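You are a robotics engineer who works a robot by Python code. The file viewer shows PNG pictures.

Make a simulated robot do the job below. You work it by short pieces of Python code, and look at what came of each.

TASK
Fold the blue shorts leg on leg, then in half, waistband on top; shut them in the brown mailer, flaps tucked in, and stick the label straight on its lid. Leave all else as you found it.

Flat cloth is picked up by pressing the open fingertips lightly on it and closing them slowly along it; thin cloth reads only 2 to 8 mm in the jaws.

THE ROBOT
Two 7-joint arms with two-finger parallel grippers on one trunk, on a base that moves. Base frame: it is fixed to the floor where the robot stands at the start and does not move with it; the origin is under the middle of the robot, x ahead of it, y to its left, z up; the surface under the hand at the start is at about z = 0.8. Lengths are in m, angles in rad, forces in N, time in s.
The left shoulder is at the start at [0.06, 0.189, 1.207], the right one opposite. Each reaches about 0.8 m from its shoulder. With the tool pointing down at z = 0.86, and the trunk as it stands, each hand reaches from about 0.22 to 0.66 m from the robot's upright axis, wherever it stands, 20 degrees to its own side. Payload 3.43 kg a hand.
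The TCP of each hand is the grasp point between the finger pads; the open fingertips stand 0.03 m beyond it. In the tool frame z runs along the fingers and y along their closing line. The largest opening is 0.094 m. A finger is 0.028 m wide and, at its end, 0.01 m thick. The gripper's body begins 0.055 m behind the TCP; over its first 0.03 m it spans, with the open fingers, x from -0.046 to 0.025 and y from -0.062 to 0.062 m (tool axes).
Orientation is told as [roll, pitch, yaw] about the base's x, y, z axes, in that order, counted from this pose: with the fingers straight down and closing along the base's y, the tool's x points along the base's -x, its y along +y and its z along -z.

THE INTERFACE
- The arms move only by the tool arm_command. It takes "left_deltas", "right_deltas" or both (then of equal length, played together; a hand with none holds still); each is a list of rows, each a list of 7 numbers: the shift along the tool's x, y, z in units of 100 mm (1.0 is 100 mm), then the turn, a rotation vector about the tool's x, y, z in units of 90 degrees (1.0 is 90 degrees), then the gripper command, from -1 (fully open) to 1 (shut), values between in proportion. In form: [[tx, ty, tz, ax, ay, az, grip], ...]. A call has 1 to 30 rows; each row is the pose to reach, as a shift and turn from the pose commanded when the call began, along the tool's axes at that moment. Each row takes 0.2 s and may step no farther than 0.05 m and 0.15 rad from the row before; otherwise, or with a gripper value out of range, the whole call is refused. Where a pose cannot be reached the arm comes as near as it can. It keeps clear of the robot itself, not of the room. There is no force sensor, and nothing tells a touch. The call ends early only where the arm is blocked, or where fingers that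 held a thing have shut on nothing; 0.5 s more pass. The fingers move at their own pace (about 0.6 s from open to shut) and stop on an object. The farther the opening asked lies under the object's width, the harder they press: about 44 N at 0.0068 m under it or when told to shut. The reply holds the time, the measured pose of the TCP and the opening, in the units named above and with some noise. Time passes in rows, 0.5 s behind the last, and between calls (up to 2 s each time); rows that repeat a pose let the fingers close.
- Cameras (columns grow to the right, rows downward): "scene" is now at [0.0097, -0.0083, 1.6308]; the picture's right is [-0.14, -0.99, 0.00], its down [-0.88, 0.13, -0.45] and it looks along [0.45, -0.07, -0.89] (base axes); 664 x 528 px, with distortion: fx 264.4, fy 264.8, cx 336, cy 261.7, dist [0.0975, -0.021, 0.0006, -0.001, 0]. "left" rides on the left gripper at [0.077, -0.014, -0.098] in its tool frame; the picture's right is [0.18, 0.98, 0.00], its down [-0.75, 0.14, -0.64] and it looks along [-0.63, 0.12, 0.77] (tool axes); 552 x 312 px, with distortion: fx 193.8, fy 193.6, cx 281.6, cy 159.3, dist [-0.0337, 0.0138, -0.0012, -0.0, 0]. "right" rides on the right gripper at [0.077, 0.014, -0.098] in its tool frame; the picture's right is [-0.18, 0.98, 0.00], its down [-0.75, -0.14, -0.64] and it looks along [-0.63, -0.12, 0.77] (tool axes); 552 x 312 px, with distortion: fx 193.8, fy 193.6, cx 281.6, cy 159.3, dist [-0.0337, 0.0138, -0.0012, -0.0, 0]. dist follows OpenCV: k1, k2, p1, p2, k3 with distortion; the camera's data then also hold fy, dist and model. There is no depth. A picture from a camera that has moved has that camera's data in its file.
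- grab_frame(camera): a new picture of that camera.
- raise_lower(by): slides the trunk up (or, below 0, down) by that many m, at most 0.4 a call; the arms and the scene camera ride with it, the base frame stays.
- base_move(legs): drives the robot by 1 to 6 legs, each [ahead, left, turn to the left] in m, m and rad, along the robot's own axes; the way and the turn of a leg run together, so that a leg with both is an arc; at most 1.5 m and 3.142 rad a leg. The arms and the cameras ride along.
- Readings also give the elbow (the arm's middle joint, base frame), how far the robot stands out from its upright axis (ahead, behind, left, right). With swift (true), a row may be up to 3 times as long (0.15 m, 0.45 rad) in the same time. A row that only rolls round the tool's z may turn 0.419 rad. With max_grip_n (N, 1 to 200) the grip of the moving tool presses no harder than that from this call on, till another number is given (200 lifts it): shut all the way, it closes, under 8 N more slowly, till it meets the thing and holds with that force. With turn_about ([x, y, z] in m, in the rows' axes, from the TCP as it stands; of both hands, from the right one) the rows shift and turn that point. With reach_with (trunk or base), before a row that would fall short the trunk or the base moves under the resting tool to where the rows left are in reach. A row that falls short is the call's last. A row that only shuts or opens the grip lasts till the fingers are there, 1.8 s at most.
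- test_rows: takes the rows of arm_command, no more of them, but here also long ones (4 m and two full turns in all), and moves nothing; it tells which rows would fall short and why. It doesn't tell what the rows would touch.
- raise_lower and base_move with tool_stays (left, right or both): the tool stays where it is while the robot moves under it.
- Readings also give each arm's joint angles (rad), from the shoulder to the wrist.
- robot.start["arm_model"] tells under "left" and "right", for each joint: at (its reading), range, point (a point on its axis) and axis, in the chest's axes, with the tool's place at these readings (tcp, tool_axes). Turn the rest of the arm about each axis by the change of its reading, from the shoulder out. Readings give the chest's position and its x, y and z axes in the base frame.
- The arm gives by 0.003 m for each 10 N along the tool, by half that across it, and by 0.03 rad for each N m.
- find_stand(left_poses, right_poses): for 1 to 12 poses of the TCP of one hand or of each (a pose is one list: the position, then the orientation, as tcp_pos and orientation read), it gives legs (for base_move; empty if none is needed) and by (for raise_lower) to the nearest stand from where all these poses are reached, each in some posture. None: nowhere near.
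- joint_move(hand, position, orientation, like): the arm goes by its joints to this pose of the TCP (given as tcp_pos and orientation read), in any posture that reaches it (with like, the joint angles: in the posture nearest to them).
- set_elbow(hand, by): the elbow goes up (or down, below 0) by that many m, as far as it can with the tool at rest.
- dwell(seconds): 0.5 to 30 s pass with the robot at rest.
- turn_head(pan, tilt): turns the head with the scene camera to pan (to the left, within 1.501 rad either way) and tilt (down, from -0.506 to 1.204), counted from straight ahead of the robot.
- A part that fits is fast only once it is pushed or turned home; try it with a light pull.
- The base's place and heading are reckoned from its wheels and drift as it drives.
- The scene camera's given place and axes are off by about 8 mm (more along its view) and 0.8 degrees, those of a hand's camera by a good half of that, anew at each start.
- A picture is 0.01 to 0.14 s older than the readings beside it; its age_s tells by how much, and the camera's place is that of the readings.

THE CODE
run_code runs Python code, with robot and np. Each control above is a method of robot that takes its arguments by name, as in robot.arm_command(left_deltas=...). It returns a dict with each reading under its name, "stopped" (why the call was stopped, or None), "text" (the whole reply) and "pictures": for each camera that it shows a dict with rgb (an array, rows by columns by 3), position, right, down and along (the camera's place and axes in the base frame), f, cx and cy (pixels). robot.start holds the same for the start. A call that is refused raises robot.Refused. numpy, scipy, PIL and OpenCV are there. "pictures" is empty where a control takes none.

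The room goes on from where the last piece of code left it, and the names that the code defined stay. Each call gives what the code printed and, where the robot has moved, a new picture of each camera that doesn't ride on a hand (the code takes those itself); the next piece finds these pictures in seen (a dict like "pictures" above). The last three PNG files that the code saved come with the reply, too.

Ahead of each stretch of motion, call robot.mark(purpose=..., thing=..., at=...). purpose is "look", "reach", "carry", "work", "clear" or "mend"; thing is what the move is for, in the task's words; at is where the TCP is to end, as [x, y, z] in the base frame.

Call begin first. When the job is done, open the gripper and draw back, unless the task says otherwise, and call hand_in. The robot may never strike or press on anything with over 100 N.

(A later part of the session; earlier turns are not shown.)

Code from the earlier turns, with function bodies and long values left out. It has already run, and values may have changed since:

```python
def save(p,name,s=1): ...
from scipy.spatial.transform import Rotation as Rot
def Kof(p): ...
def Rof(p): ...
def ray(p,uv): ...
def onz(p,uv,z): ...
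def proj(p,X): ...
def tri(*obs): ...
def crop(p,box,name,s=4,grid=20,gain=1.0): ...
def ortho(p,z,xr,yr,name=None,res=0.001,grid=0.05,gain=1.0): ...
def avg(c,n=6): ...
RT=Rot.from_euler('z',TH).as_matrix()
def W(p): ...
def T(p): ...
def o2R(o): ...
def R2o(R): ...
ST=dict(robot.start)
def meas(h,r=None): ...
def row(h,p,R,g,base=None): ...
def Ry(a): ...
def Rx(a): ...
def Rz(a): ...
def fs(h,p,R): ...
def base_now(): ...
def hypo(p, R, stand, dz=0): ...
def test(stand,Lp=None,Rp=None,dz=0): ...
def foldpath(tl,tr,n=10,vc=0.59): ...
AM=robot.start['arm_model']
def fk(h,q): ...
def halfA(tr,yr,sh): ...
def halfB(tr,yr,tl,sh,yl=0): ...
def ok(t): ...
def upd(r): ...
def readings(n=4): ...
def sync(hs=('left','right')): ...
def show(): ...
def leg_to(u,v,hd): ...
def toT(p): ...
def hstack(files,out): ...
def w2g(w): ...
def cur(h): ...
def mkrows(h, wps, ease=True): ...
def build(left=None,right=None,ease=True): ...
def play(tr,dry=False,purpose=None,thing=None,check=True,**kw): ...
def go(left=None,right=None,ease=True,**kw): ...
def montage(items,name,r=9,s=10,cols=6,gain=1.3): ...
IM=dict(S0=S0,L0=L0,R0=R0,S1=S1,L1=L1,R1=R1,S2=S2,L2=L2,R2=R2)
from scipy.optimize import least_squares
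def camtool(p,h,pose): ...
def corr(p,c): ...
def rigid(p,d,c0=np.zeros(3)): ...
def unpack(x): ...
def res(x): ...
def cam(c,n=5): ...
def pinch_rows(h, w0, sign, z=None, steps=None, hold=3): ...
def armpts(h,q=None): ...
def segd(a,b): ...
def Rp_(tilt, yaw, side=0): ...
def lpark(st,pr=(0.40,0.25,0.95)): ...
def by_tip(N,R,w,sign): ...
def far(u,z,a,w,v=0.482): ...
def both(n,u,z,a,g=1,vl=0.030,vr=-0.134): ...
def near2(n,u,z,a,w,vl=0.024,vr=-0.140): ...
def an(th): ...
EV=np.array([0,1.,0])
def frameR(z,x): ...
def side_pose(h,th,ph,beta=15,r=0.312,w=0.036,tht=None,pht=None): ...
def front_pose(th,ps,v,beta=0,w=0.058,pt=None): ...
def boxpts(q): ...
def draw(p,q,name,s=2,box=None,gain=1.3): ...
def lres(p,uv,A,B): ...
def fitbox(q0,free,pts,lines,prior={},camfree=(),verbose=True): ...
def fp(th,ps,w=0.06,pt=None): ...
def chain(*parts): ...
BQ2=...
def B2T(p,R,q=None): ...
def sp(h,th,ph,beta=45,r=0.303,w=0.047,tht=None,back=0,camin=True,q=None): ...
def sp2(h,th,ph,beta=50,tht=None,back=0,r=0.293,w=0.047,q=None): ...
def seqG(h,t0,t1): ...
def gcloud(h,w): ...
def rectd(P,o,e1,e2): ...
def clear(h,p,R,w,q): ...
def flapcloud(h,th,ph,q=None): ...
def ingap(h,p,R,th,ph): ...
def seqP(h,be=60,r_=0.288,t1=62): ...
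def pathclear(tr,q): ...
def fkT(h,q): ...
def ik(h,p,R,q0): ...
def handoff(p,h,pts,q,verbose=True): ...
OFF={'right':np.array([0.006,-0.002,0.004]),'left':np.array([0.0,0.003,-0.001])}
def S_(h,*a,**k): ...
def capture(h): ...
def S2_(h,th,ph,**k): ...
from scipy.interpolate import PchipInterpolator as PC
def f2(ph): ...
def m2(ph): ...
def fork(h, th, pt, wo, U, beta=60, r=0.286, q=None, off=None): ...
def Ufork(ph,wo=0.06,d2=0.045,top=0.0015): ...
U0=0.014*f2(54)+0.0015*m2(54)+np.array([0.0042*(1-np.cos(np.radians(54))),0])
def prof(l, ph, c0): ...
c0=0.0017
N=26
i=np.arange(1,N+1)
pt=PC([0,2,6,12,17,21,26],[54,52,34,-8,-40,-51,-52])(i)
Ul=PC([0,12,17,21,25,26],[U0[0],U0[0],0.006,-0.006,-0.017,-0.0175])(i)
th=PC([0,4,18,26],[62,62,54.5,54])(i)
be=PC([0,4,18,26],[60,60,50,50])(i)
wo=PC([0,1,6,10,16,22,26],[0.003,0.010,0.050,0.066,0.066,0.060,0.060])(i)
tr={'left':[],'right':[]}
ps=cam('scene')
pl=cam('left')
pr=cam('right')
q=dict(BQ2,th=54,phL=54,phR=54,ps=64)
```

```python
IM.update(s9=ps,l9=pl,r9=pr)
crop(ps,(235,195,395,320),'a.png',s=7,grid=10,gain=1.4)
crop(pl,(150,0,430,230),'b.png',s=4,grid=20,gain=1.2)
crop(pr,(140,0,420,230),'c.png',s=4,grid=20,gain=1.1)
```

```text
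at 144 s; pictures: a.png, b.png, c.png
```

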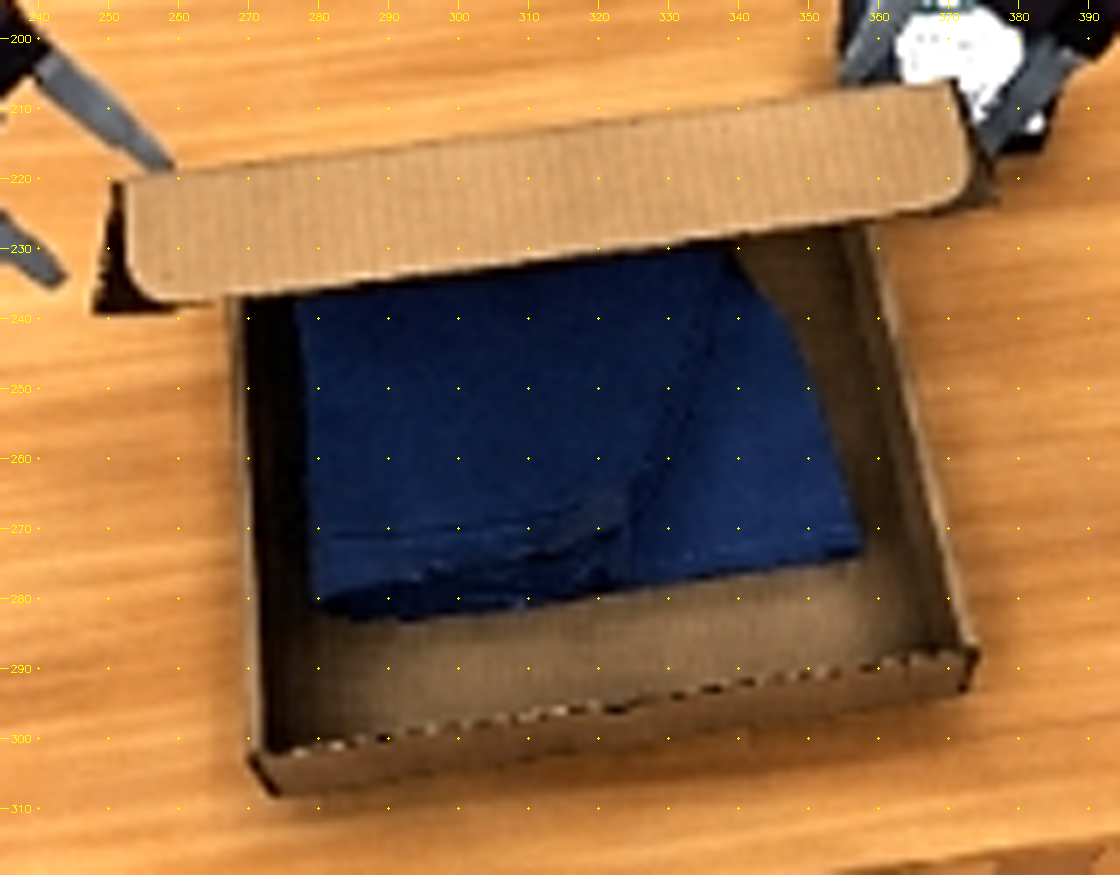

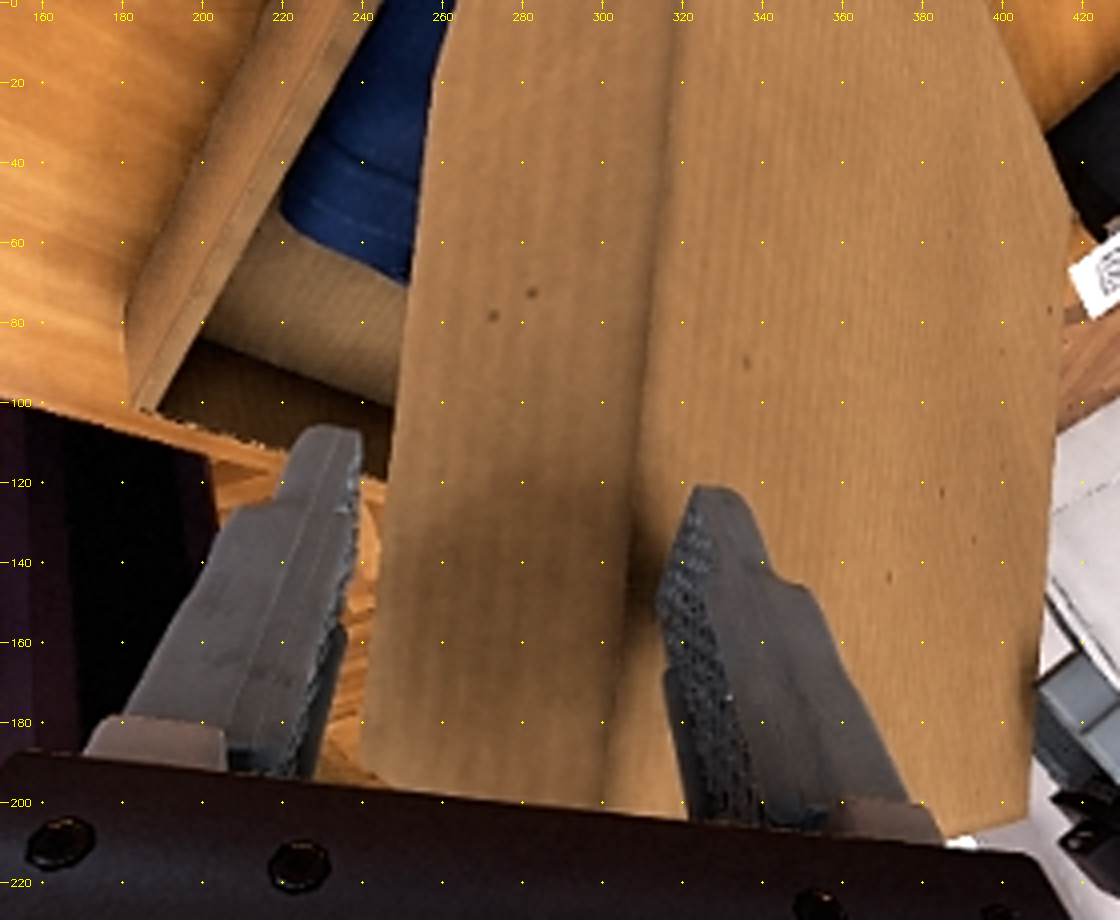

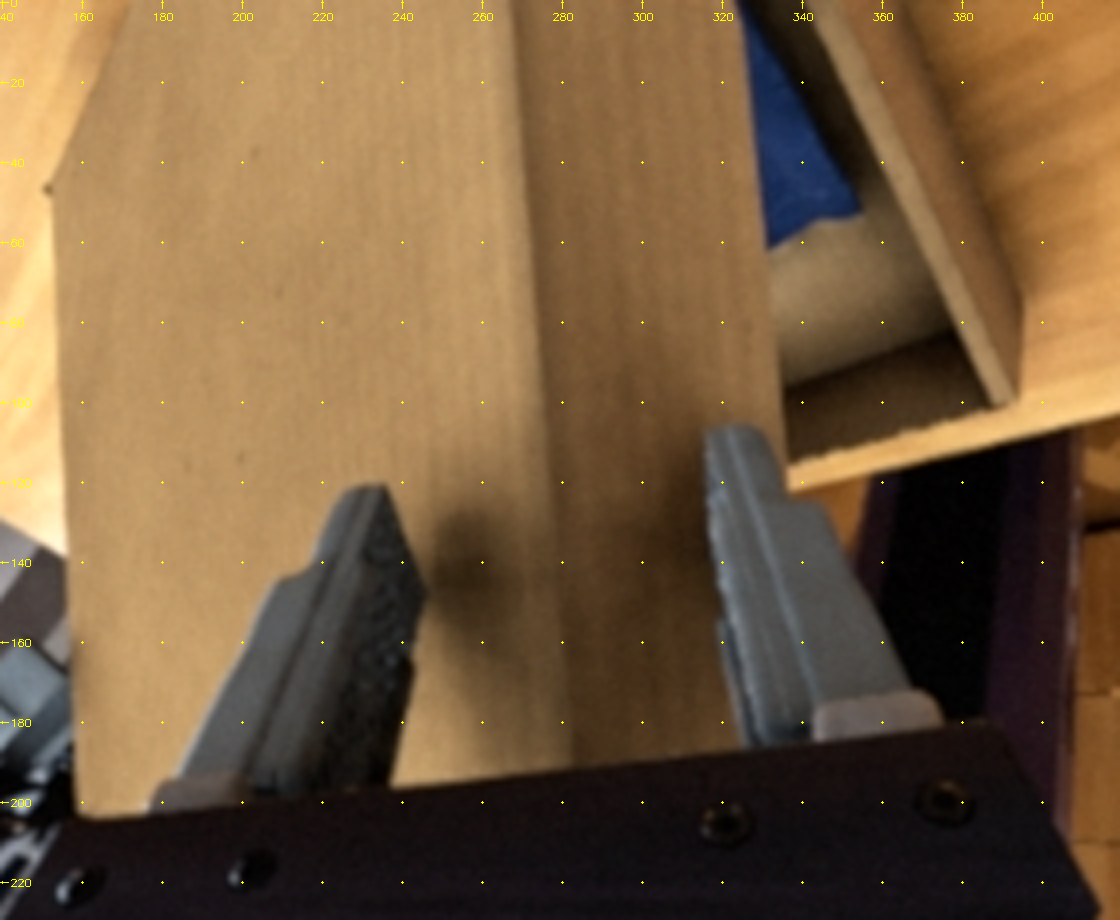

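```python
pts=[('FLtop','s9',(270.0,302.5)),('FLbot','s9',(273.3,308.3)),('FRtop','s9',(374.5,287.3)),('FRbot','s9',(372.8,293.0)),
 ('cL','s9',(250.7,220.6)),('lidFR','s9',(370.2,205.8)),('lidFL','s9',(252.2,220.6)),
 ('FLtop','l9',(182.5,101.5)),('FLbot','l9',(181,76)),('hR','l9',(417,55)),('cR','l9',(406,203.5)),
 ('FRtop','r9',(393,100.5)),('FRbot','r9',(395.5,75)),('hL','r9',(152,46.5))]
lines=[('hL','cL','l9',[(319,4),(313,70),(307,130),(302,195)]),('hR','cR','r9',[(267,4),(272,65),(277,125),(282,185)]),
 ('Lmid','Ltip','l9',[(257.5,25),(252,70),(246,120),(240,180)]),('Rmid','Rtip','r9',[(325,8),(330.5,60),(335.5,110)]),
 ('hL','hR','l9',[(396,2),(411,35)]),('hL','hR','r9',[(173,2),(162,24)]),('hR','cR','l9',[(413.5,110),(409,165)]),('hL','cL','r9',[(156,130),(158,190)]),
 ('FLbot','BLtop','l9',[]),('ftL','ftR','s9',[(270,236.6),(300,233.3),(350,226.9)]),
 ('FLtop','BLtop','s9',[(267.2,240),(268.5,270)]),('FRtop','BRtop','s9',[(359,227),(367,258)])]
q1=fitbox(dict(BQ2,th=54,phL=60,phR=60,ps=64),['u0','v0','yaw','th','phL','phR','ps'],pts,lines,camfree=('l9','r9'))
draw(ps,q1,'a.png',s=4,box=(220,160,420,330));draw(pl,q1,'b.png',s=2);draw(pr,q1,'c.png',s=2)
```

```text
{'u0': 0.3136, 'v0': -0.1021, 'yaw': 0.5491, 'th': 57.0652, 'phL': 65.3079, 'phR': 69.2739, 'ps': 60.9574} cost 40.4 70
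[-0.   1.4  0.9  1.5  0.2  1.3 -0.7  2.5 -0.3 -0.9  0.6 -0.  -0.3 -1.2
  0.7 -0.4 -0.5  0.6 -0.8 -5.5  0.6  3.4  0.7  0.2 -0.4  0.4 -0.6 -0.7
  0.4  0.1  0.5 -1.4 -1.  -0.5  0.1  0.8  0.1  0.3  0.4 -0.8 -0.6 -0.2
  0.7  0.4 -0.8  1.4  0.5 -0.5  0.4 -0.1  1.4 -0.3  0.2  0.  -0.3 -0.3
 -1.6 -0.6]
at 144 s; pictures: a.png, b.png, c.png
```

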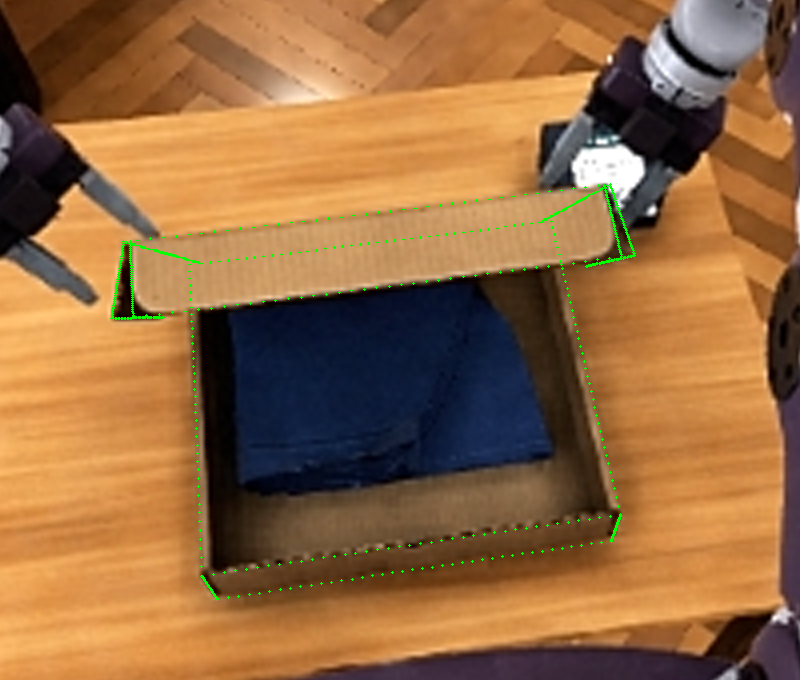

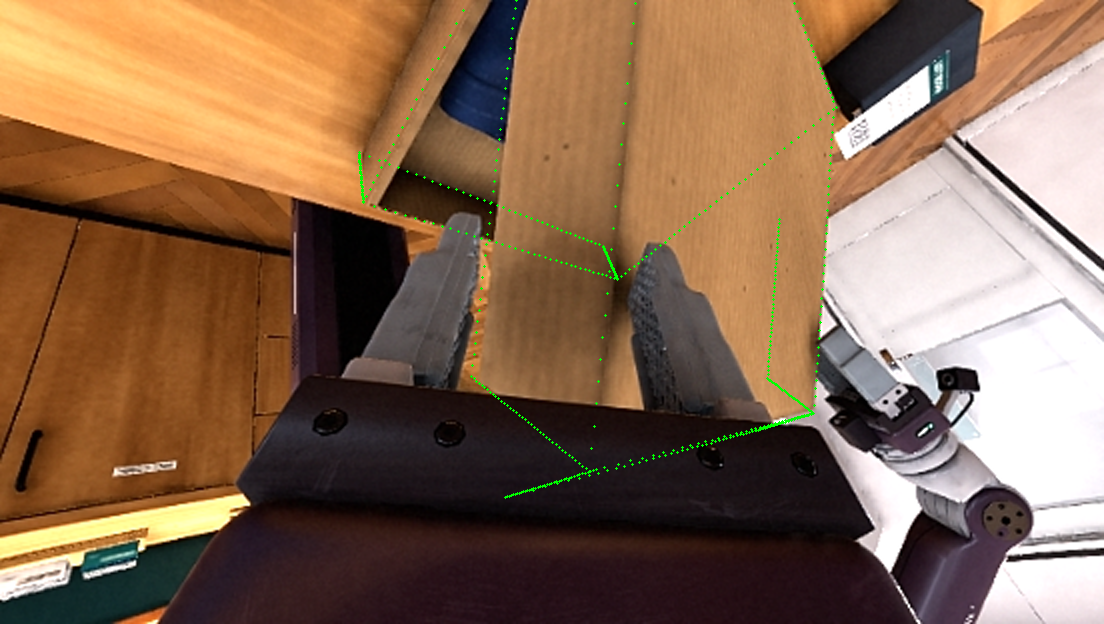

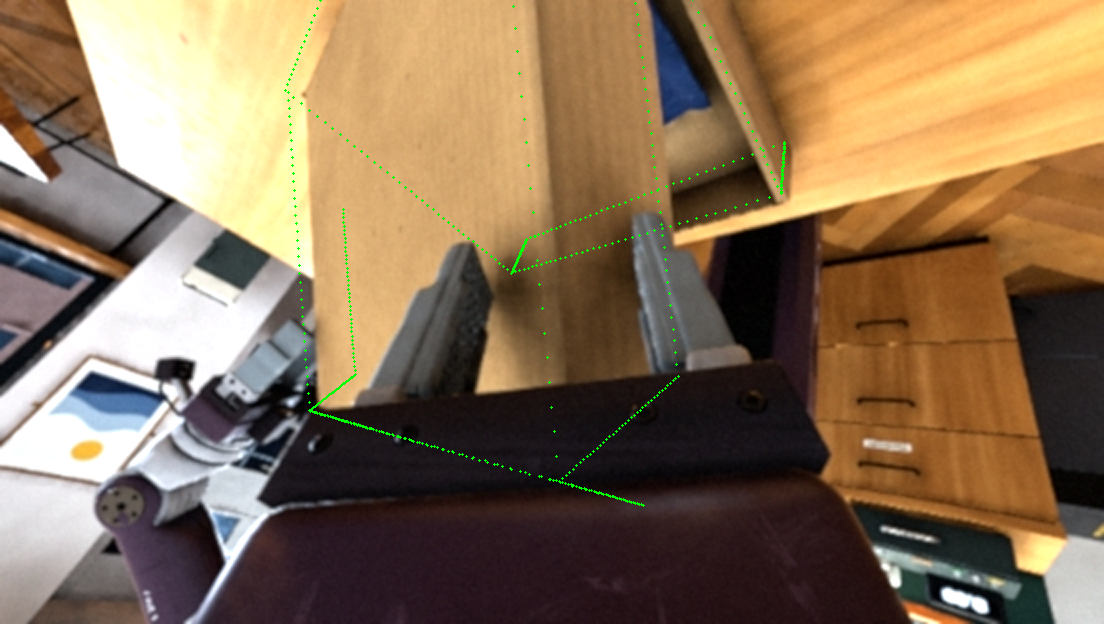

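```python
def mvcam(p,h,x):
    tcp=p.get('tcp',T(meas(h)[0])); c=dict(p);R=Rot.from_rotvec(x[3:]).as_matrix();c['position']=R@(p['position']-tcp)+tcp+x[:3]
    for k in ['right','down','along']: c[k]=R@p[k]
    return c
def fitall(q0,free,pts,lines,hands,sp_=0.004,sr_=0.008,prior={}):
    keys=list(hands)
    def f(x):
        q=dict(q0); q.update(zip(free,x[:len(free)])); o=boxpts(q); r=[]; cams=dict(IM)
        for i,k in enumerate(keys):
            e=x[len(free)+6*i:len(free)+6*i+6]; cams[k]=mvcam(IM[k],hands[k],e); r+=list(e[:3]/sp_)+list(e[3:]/sr_)
        for k,n,uv in pts: r+=list((proj(cams[n],o[k])[0]-uv)/0.7)
        for a,b,n,uvs in lines:
            for uv in uvs: r.append(lres(cams[n],uv,o[a],o[b])/0.7)
        for k,(m,s) in prior.items(): r.append((q[k]-m)/s)
        return np.array(r)
    x0=np.r_[[q0[k] for k in free],np.zeros(6*len(keys))]
    sc=np.r_[[1.0 if k in('yaw','th','phL','phR','ps') else 0.003 for k in free],np.full(6*len(keys),0.003)]
    s=least_squares(f,x0,x_scale=sc,loss='soft_l1',f_scale=2); q=dict(q0);q.update(zip(free,s.x[:len(free)]))
    X={hands[k]:s.x[len(free)+6*i:len(free)+6*i+6] for i,k in enumerate(keys)}
    print({k:round(float(q[k]),4) for k in free},'cost',round(s.cost,1)); print(s.fun[6*len(keys):].round(1))
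    for h,x in X.items(): print(h,'true-told mm',(x[:3]*1000).round(1),np.degrees(x[3:]).round(2))
    return q,X
def inlid(h,P,q):
    s=1 if h=='left' else -1; a,n=an(q['th'])
    d=Rz(q['yaw']).T@(P-np.array([q['u0'],q['v0'],0]))-np.array([q['D'],s*(q['W']/2-q['ci']),0.866])
    return np.array([d@a,s*d[1],-d@n])
def tips(h,q,x):
    s=1 if h=='left' else -1; p,R=meas(h); p=T(p)+x[:3]; R=Rot.from_rotvec(x[3:]).as_matrix()@RT.T@R; w=ST[h+'_gripper_width']
    return [inlid(h,p+R@np.array([-0.014,k*s*w/2,0.03]),q) for k in (1,-1)]
for k,h in (('l9','left'),('r9','right')): IM[k]['tcp']=T(meas(h)[0])
q1,X=fitall(q1,['u0','v0','yaw','th','phL','phR','ps'],pts,lines,{'l9':'left','r9':'right'})
for h in X: print(h,np.round(tips(h,q1,X[h]),4))
# where the fingertip corners project
for h,p in (('left',pl),('right',pr)):
    pp,R=meas(h);pp=T(pp);R=RT.T@R;w=ST[h+'_gripper_width']
    print(h,[proj(p,pp+R@np.array([x,k*w/2,0.03]))[0].round(1) for k in (-1,1) for x in (-0.014,0.014)])
```

```text
{'u0': 0.3156, 'v0': -0.1023, 'yaw': 0.7817, 'th': 56.8494, 'phL': 64.8884, 'phR': 69.3613, 'ps': 61.2258} cost 29.2
[ 0.   1.   0.9  1.1  0.1  0.3 -0.8  1.6 -0.4 -0.8  0.2 -0.4 -0.4 -1.
  1.  -0.3 -0.4  0.6 -0.8 -6.1  0.2  2.5  0.6  0.3 -0.5  0.7  0.1 -0.9
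  0.5  0.2  0.6 -1.3 -0.9 -0.4  0.1  0.7  0.1  0.3  0.4 -0.8 -0.7 -0.2
  0.7  0.6 -0.7  1.1  0.2 -0.7  0.1 -0.1  1.2 -0.4  0.2  0.2 -0.1 -0.2
 -1.3 -0.5]
left true-told mm [0.1 4.7 0.3] [-0.16 -0.1   0.29]
right true-told mm [8.9 1.5 3.6] [-0.04 -1.23 -0.29]
left [[ 0.2763 -0.004   0.0024]
 [ 0.275   0.0432 -0.0347]]
right [[ 0.274  -0.033   0.0049]
 [ 0.2717  0.0146 -0.032 ]]
left [array([237.6, 139. ]), array([238.9, 106. ]), array([311.3, 149.4]), array([321.6, 119.3])]
right [array([247.3, 148.8]), array([236.6, 119.9]), array([318.5, 138.4]), array([316.2, 106.7])]
at 144 s; pictures: none, as the robot has not moved
```

```python
BQ3=dict(q1); OFF3={h:X[h][:3].copy() for h in X}
def chord(U,L):
    d=np.array(U)-np.array(L); return np.degrees(np.arctan2(d[0],d[1])),np.linalg.norm(d)
def fk2(h,th,ph,Ul,beta=50,d2=0.044,r=0.275,Uh=0.002,gap=0.002,q=None):
    U=np.array([Ul,Uh]); L=d2*f2(ph)+gap*m2(ph); pt,wo=chord(U,L)
    return (*fork(h,th,pt,wo,U,beta,r,q or BQ3,OFF3),w2g(wo))
N=15;i=np.arange(1,N+1); tr={}
for h in ('left','right'):
    U,L=tips(h,q1,X[h]); ph0=np.degrees(np.arctan2(-L[2],L[1]))+np.degrees(np.arcsin(0.002/np.hypot(L[1],L[2]))); d0=np.hypot(L[1],L[2])
    ph=PC([0,6,14,15],[ph0,65,101,101.01])(i) ; d2=PC([0,5,15],[d0,0.044,0.044])(i)
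    Ul_=PC([0,6,14,15],[U[1],-0.024 if h=='left' else U[1],-0.042,-0.042])(i); Uh_=PC([0,6,15],[U[2],0.002,0.002])(i)
    th_=PC([0,6,15],[56.85,56.5,55])(i)
    tr[h]=[fk2(h,th_[k],ph[k],Ul_[k],50,d2[k],0.275,Uh_[k]) for k in range(N)]
    print(h,ph0,d0,[round((1-g)*0.047,3) for _,_,g in tr[h]],(tr[h][0][0]-cur(h)[0]).round(4))
r=play(tr,purpose='work',thing='side flaps of the brown mailer'); show()
def look3(q,tag):
    global ps,pl,pr
    ps=cam('scene');pl=cam('left');pr=cam('right'); pl['tcp']=T(meas('left')[0]);pr['tcp']=T(meas('right')[0])
    IM.update({'s'+tag:ps,'l'+tag:pl,'r'+tag:pr})
    draw(ps,q,'a.png',s=4,box=(200,170,440,340));draw(mvcam(pl,'left',X['left']),q,'b.png',s=2,gain=1.1);draw(mvcam(pr,'right',X['right']),q,'c.png',s=2,gain=1.1)
look3(dict(BQ3,th=55,phL=101,phR=101),'10')
```

```text
left 40.796884731259325 0.05540878714358286 [0.06, 0.059, 0.059, 0.059, 0.059, 0.06, 0.061, 0.062, 0.061, 0.061, 0.06, 0.059, 0.058, 0.058, 0.058] [ 0.0013 -0.0041 -0.0025]
right 68.68912862169296 0.035214262110634685 [0.062, 0.064, 0.066, 0.067, 0.067, 0.067, 0.067, 0.067, 0.065, 0.064, 0.062, 0.06, 0.058, 0.058, 0.058] [-0.0016 -0.0011  0.0003]
left T [0.4942 0.0791 1.0966] rpy [  29.4  -23.3 -145.7] w 0.0574 err mm [-0.3  0.8 -0.8] deg [ 0.2 -0.3 -0.2] q [ 0.2   1.03  0.29  1.18 -2.35 -0.97 -0.06]
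right T [ 0.4894 -0.2848  1.0942] rpy [-29.5 -23.6 147.5] w 0.0563 err mm [-1.3 -0.7  0.2] deg [-0.   0.   0.3] q [ 0.28  1.06  0.28  1.12 -2.42 -1.04 -0.1 ]
stand [-0.0481 -0.0865] -0.1 chest z 1.371 t 147.2 stopped None
at 147 s; pictures: scene, a.png, b.png, c.png
```

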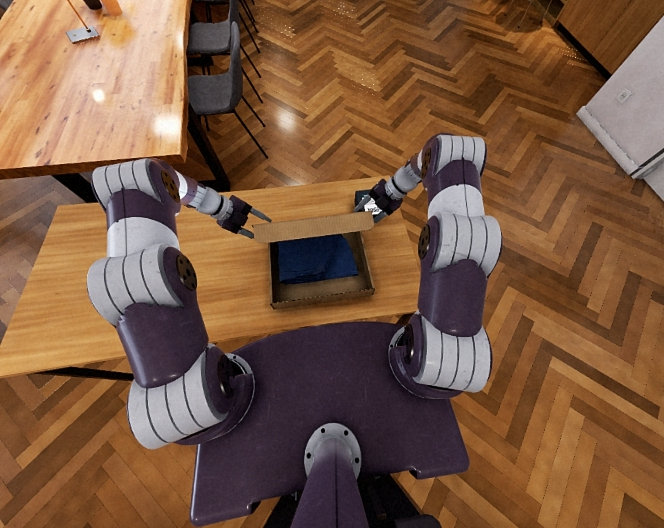

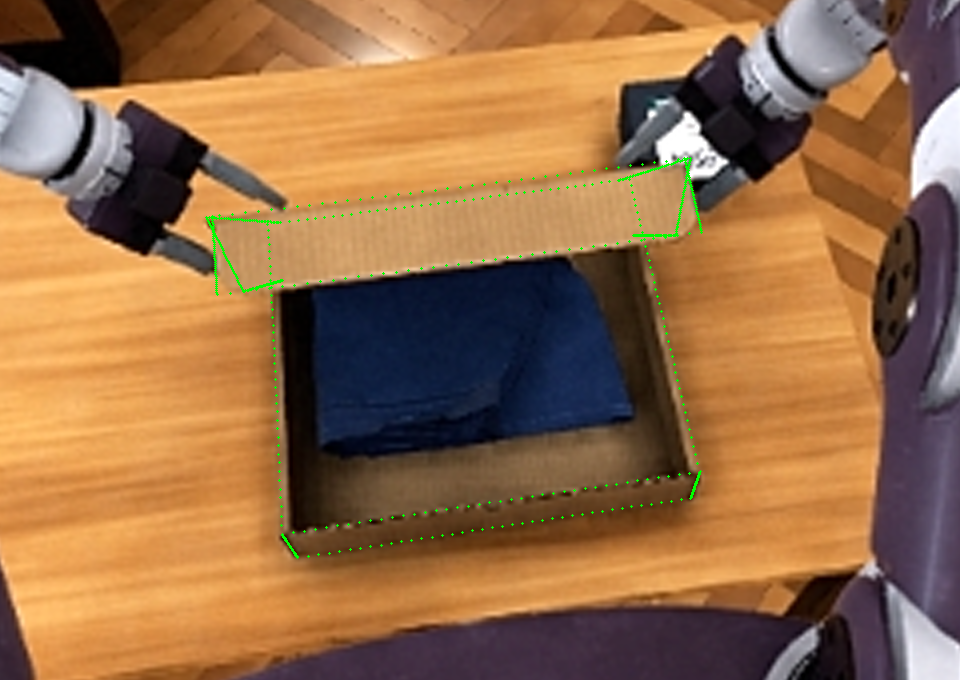

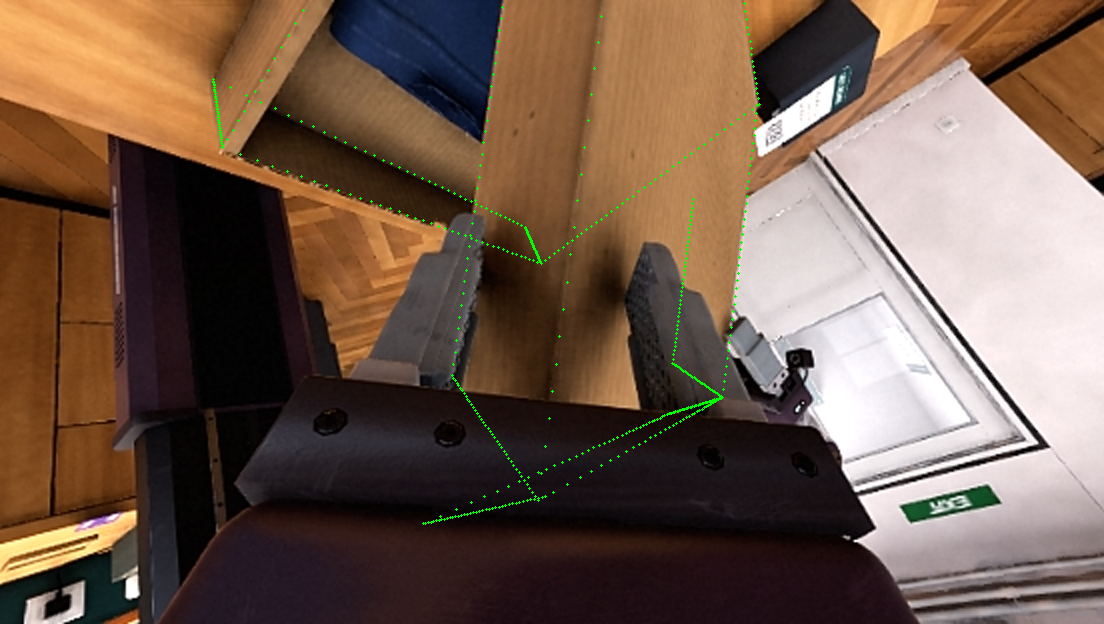

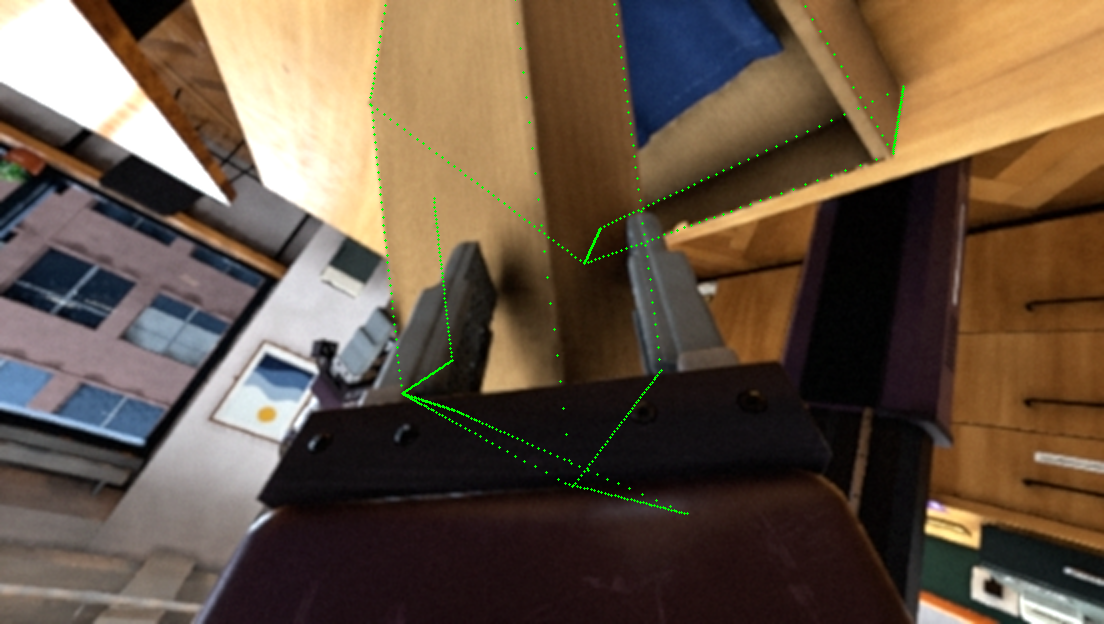

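```python
N=16; s=np.arange(1,N+1)/N; s=s*s*(3-2*s)
tr={h:[fk2(h,55+(14.5-55)*t,101,-0.042,50+8*t) for t in s] for h in ('left','right')}
r=play(tr,purpose='work',thing='lid of the brown mailer'); show()
look3(dict(BQ3,th=14.5,phL=101,phR=101),'11')
```

```text
left T [0.3876 0.0789 0.9342] rpy [  49.5    5.9 -154.4] w 0.0576 err mm [-0.2  1.4 -0.8] deg [0.6 0.1 0.1] q [ 0.35  1.12  0.94  1.05 -1.42 -0.86 -1.66]
right T [ 0.3824 -0.2864  0.9326] rpy [-50.    6.1 156. ] w 0.0564 err mm [-1.6 -0.1  0.9] deg [-0.2 -0.   0. ] q [ 0.48  1.17  0.86  1.04 -1.6  -0.88 -1.62]
stand [-0.0481 -0.0865] -0.1 chest z 1.3709 t 150.9 stopped None
at 151 s; pictures: scene, a.png, b.png, c.png
```

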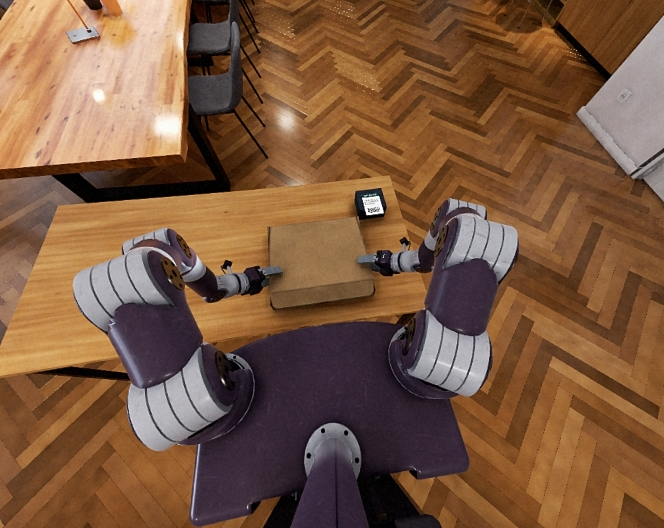

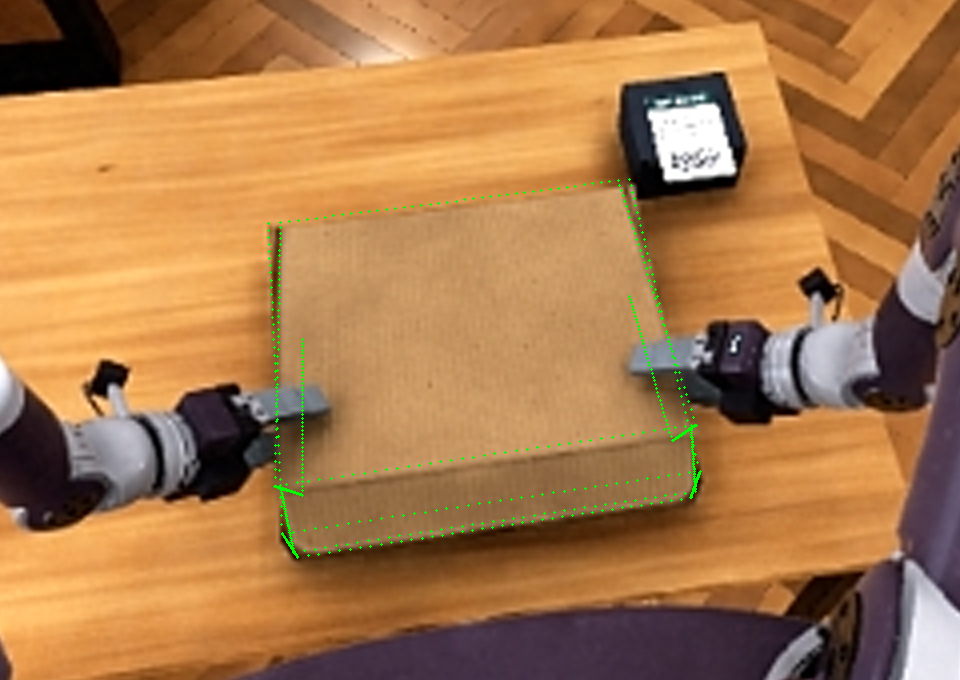

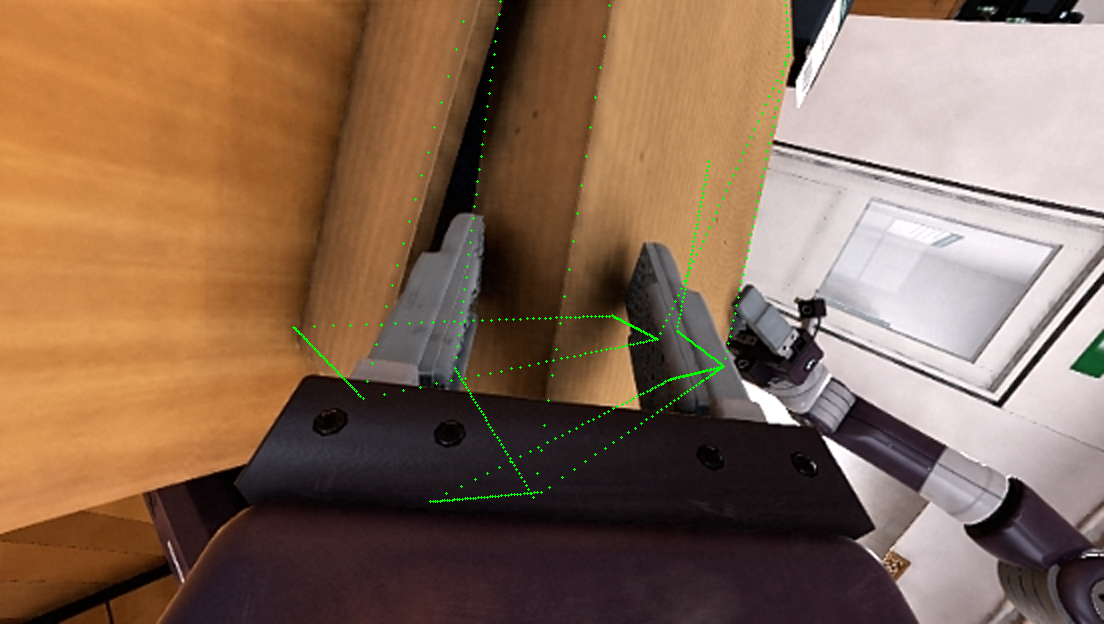

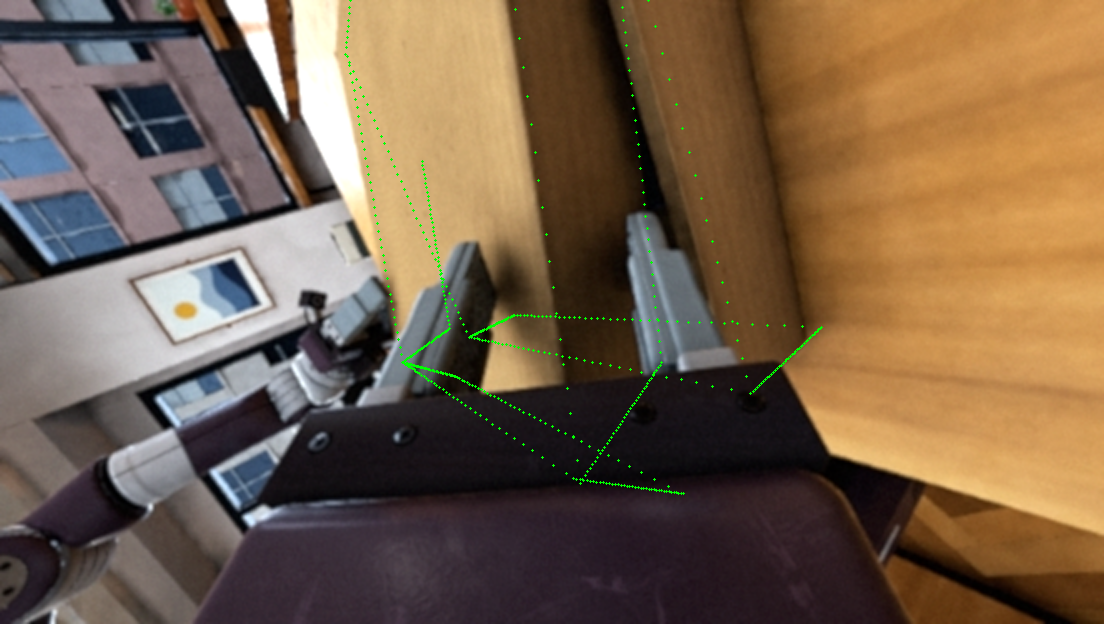

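```python
crop(ps,(255,180,395,320),'a.png',s=7,grid=10,gain=1.2)
crop(pl,(130,0,410,220),'b.png',s=4,grid=20,gain=1.4)
crop(pr,(150,0,430,220),'c.png',s=4,grid=20,gain=1.4)
print({k:v for k,v in ST.items() if 'stand' in k or 'ahead' in k or 'out' in k})
```

```text
{'stands out': [0.48, 0.26, 0.36, 0.4], "left joints allow a turn about the tool's z of": [1.745, -4.887], "right joints allow a turn about the tool's z of": [4.712, -1.745]}
at 151 s; pictures: a.png, b.png, c.png
```

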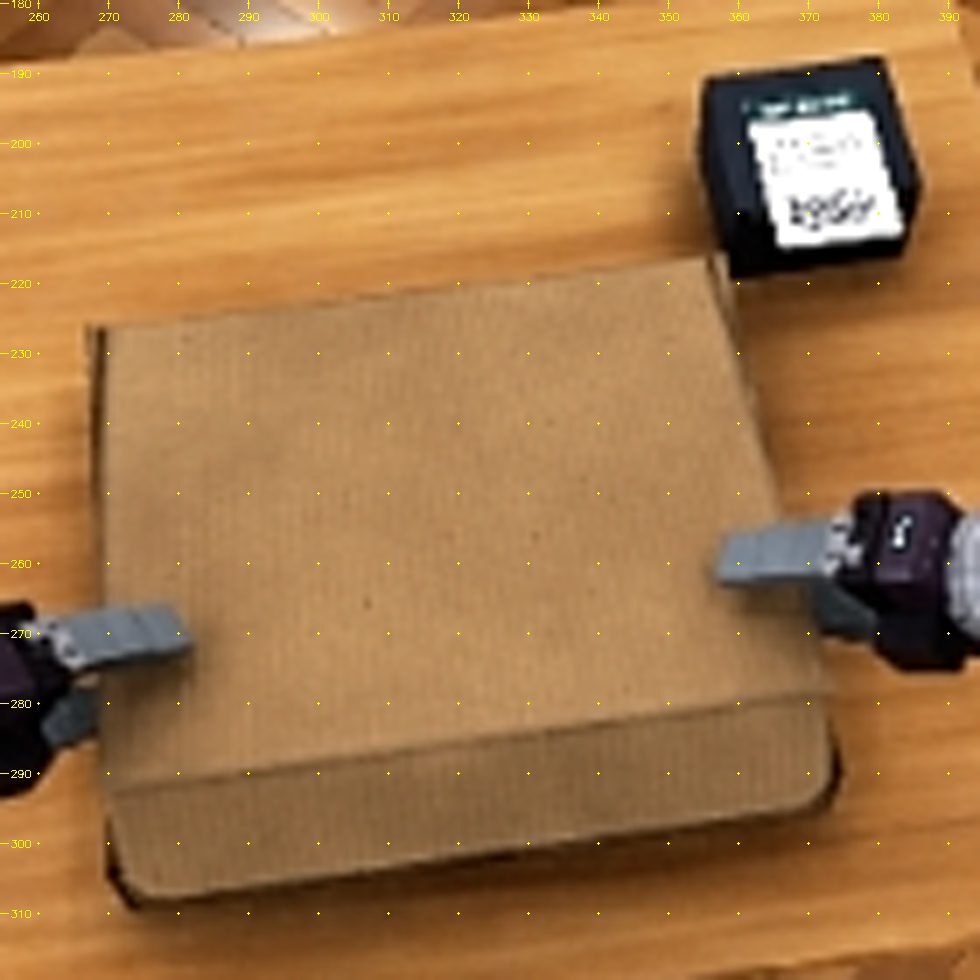

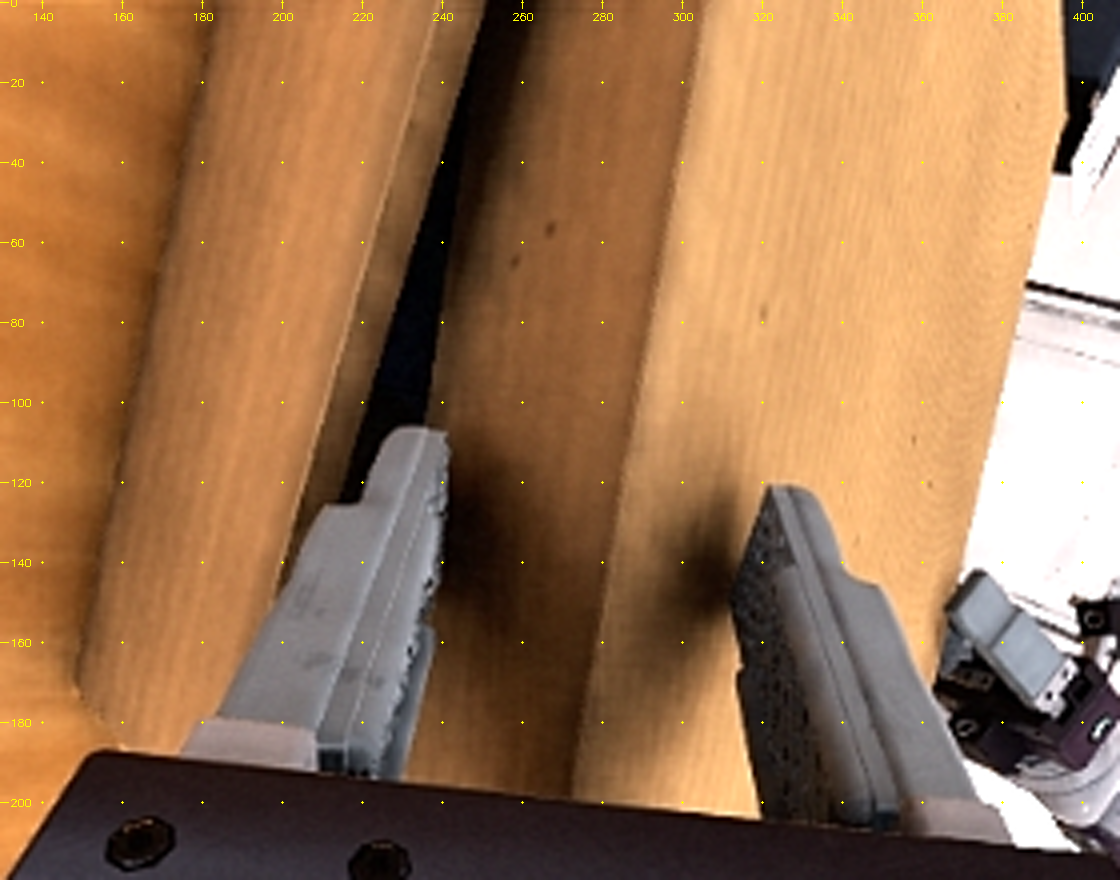

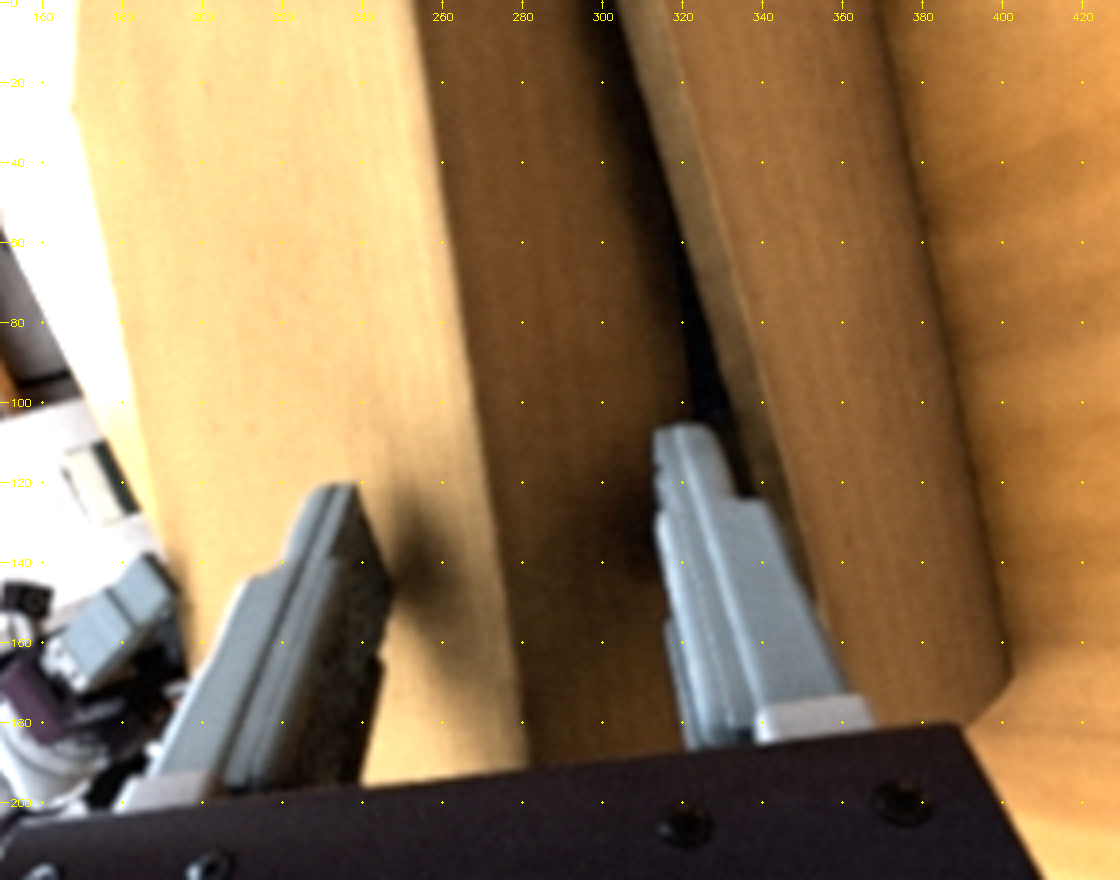

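```python
_bp=boxpts
def boxpts(q):
    o=_bp(q); R=Rz(q['yaw'])
    for k,s in (('L',1),('R',-1)):
        o['B%sbot'%k]=o['F%sbot'%k]+R@np.array([q['D'],0,0])
        o['F%sin'%k]=o['F%stop'%k]-s*R@EV*q.get('tw',0.009); o['B%sin'%k]=o['B%stop'%k]-s*R@EV*q.get('tw',0.009)
    return o
pts=[('FLbot','s11',(273.6,309.4)),('BLtop','s11',(266.8,226.2)),('BRtop','s11',(358.3,215.9)),('hL','s11',(269.8,226.2)),('hR','s11',(355.3,216.2)),('cL','s11',(268.3,293.3)),('cR','s11',(373.8,278.2)),
 ('FLbot','l11',(149,171)),('hR','l11',(396,29)),('FRbot','r11',(402.5,168)),('hL','r11',(167.5,26))]
lines=[('hL','cL','l11',[(305,3),(296,65),(285,120),(273,195)]),('hR','cR','r11',[(253.5,3),(263,65),(273,125),(281,185)]),
 ('FLtop','BLtop','l11',[(238,3),(222,60),(211,100),(199,148)]),('FLin','BLin','l11',[(250.5,3),(234.5,55),(220.5,102)]),('FLbot','BLbot','l11',[(182,8),(169,70),(158,125)]),
 ('FRtop','BRtop','r11',[(315,3),(328,50),(342,100),(354,150)]),('FRin','BRin','r11',[(304.5,3),(318,50),(331.5,98)]),('FRbot','BRbot','r11',[(369,5),(382,65),(394,125)]),
 ('Lmid','Ltip','l11',[(241,70),(236.5,100)]),('hR','cR','l11',[(386.5,70),(371.5,135)]),('hL','cL','r11',[(178,70),(187,120)]),
 ('ftL','ftR','s11',[(282,307.6),(320,302.1),(362,296.0)]),('lidFL','lidFR','s11',[(282,291.3),(320,285.8),(362,279.8)])]
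q2,X=fitall(dict(BQ3,th=14.5,phL=101,phR=101,tw=0.009),['u0','v0','yaw','th','phL','ps','tw','D','LL','W'],pts,lines,{'l11':'left','r11':'right'},prior={'D':(0.345,0.003),'LL':(0.3456,0.003),'W':(0.389,0.002)})
for h in X: print(h,np.round(tips(h,q2,X[h]),4))
```

```text
{'u0': 0.3091, 'v0': -0.1016, 'yaw': 0.2613, 'th': 13.8964, 'phL': 100.1887, 'ps': 64.5115, 'tw': 0.0087, 'D': 0.3442, 'LL': 0.3445, 'W': 0.3899} cost 14.3
[ 0.2  1.   0.4  0.4 -0.5  0.   0.5 -0.1 -0.3  0.1 -0.1 -0.3  0.1  0.4
 -1.2 -0.3 -0.6 -0.6  0.2 -0.2  0.7 -0.3 -0.1 -1.8  0.7  0.1  0.   0.
 -1.1  0.7 -0.7 -0.7 -0.5  0.8  0.4 -0.3 -0.6 -0.4 -0.1  0.5  0.3  0.4
  0.9 -0.8 -0.1 -0.1 -0.3 -0.4  0.  -0.2 -0.3  0.2  0.1  1.1 -1.1  0.3
  0.   0.1 -0.1  0.2 -0.1 -0.4 -0.3 -0.4  0.5]
left true-told mm [ 2.9  5.5 -3.8] [ 0.26  0.03 -0.17]
right true-told mm [ 8.7 -4.7  1.2] [-0.65 -0.34  0.07]
left [[ 0.2652 -0.0402  0.0016]
 [ 0.2663 -0.0042 -0.0434]]
right [[ 0.2678 -0.0358  0.0039]
 [ 0.2677 -0.0003 -0.04  ]]
at 151 s; pictures: none, as the robot has not moved
```

```python
BQ3=dict(q2); OFF3={h:X[h][:3].copy() for h in X}
def ffork(th,pt,wo,U,v,beta=75,q=None,off=None):
    q=q or BQ3; a,n=an(th); e=-EV; b=np.radians(beta)
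    f=np.cos(np.radians(pt))*a+np.sin(np.radians(pt))*n
    R=frameR(-(np.cos(b)*e+np.sin(b)*f),-(np.cos(b)*f-np.sin(b)*e))
    c=np.array([q['D'],v,0.866])+(q['LL']+U[0])*a-U[1]*n
    p,R=B2T(c-R@np.array([0.014,-wo/2,0.03]),R,q)
    return p-(OFF3['right'] if off is None else off),R
def ff2(th,ps_,Ul,v=0.07,beta=75,d2=0.042,Uh=0.002,gap=0.002,**k):
    U=np.array([Ul,Uh]); L=d2*f2(ps_)+gap*m2(ps_); pt,wo=chord(U,L)
    return (*ffork(th,pt,wo,U,v,beta,**k),w2g(wo))
for beta in (75,60):
  for v in (0.07,0.0):
    P=[ff2(13.5,64,-0.02,v,beta)[:2],ff2(13.5,106,-0.04,v,beta)[:2],ff2(7,100,-0.04,v,beta)[:2]]
    q_=np.array(ST['right_joint angles'])
    for p,R in P:
        q_,e=ik('right',p,R,q_); print(beta,v,p.round(3),R[:,2].round(2),q_.round(2),round(e,3))
    for du in (0,-0.06,-0.12):
        print('   ',du,test((-0.048+du,-0.0865,0),Rp=P)[:200])
```

```text
75 0.07 [ 0.289 -0.021  0.956] [ 0.49  0.26 -0.83] [-0.85  0.9   0.9   1.49  0.3  -0.74 -1.08] 0.002
75 0.07 [ 0.307 -0.021  0.945] [ 0.64  0.26 -0.73] [-0.88  1.02  0.91  1.4   0.42 -0.92 -1.18] 0.0
75 0.07 [ 0.3   -0.021  0.908] [ 0.68  0.26 -0.69] [-0.93  1.2   0.89  1.26  0.49 -0.99 -1.18] 0.0
    0 every row is in reach
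    -0.06 every row is in reach
    -0.12 every row is in reach
75 0.0 [ 0.289 -0.091  0.956] [ 0.49  0.26 -0.83] [-0.63  0.85  1.03  1.56  0.1  -0.88 -1.1 ] 0.002
75 0.0 [ 0.308 -0.091  0.945] [ 0.64  0.26 -0.73] [-0.67  0.96  1.05  1.44  0.22 -1.07 -1.19] 0.0
75 0.0 [ 0.3   -0.091  0.908] [ 0.68  0.26 -0.69] [-0.72  1.15  1.05  1.29  0.28 -1.14 -1.19] 0.0
    0 every row is in reach
    -0.06 every row is in reach
    -0.12 every row is in reach
60 0.07 [ 0.288 -0.03   0.957] [ 0.44  0.5  -0.75] [-0.65  0.89  1.05  1.43 -0.17 -0.95 -0.92] 0.002
60 0.07 [ 0.307 -0.03   0.945] [ 0.57  0.5  -0.65] [-0.67  1.    1.07  1.31 -0.04 -1.1  -1.07] 0.0
60 0.07 [ 0.299 -0.03   0.908] [ 0.61  0.5  -0.62] [-0.72  1.19  1.05  1.17  0.02 -1.17 -1.09] 0.0
    0 every row is in reach
    -0.06 every row is in reach
    -0.12 every row is in reach
60 0.0 [ 0.289 -0.1    0.957] [ 0.44  0.5  -0.75] [-0.36  0.88  1.1   1.49 -0.37 -1.04 -1.05] 0.001
60 0.0 [ 0.307 -0.1    0.945] [ 0.57  0.5  -0.65] [-0.38  0.99  1.13  1.37 -0.28 -1.19 -1.18] 0.0
60 0.0 [ 0.3   -0.1    0.908] [ 0.61  0.5  -0.62] [-0.41  1.18  1.12  1.21 -0.23 -1.27 -1.21] 0.0
    0 every row is in reach
    -0.06 every row is in reach
    -0.12 every row is in reach
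at 151 s; pictures: scene
```

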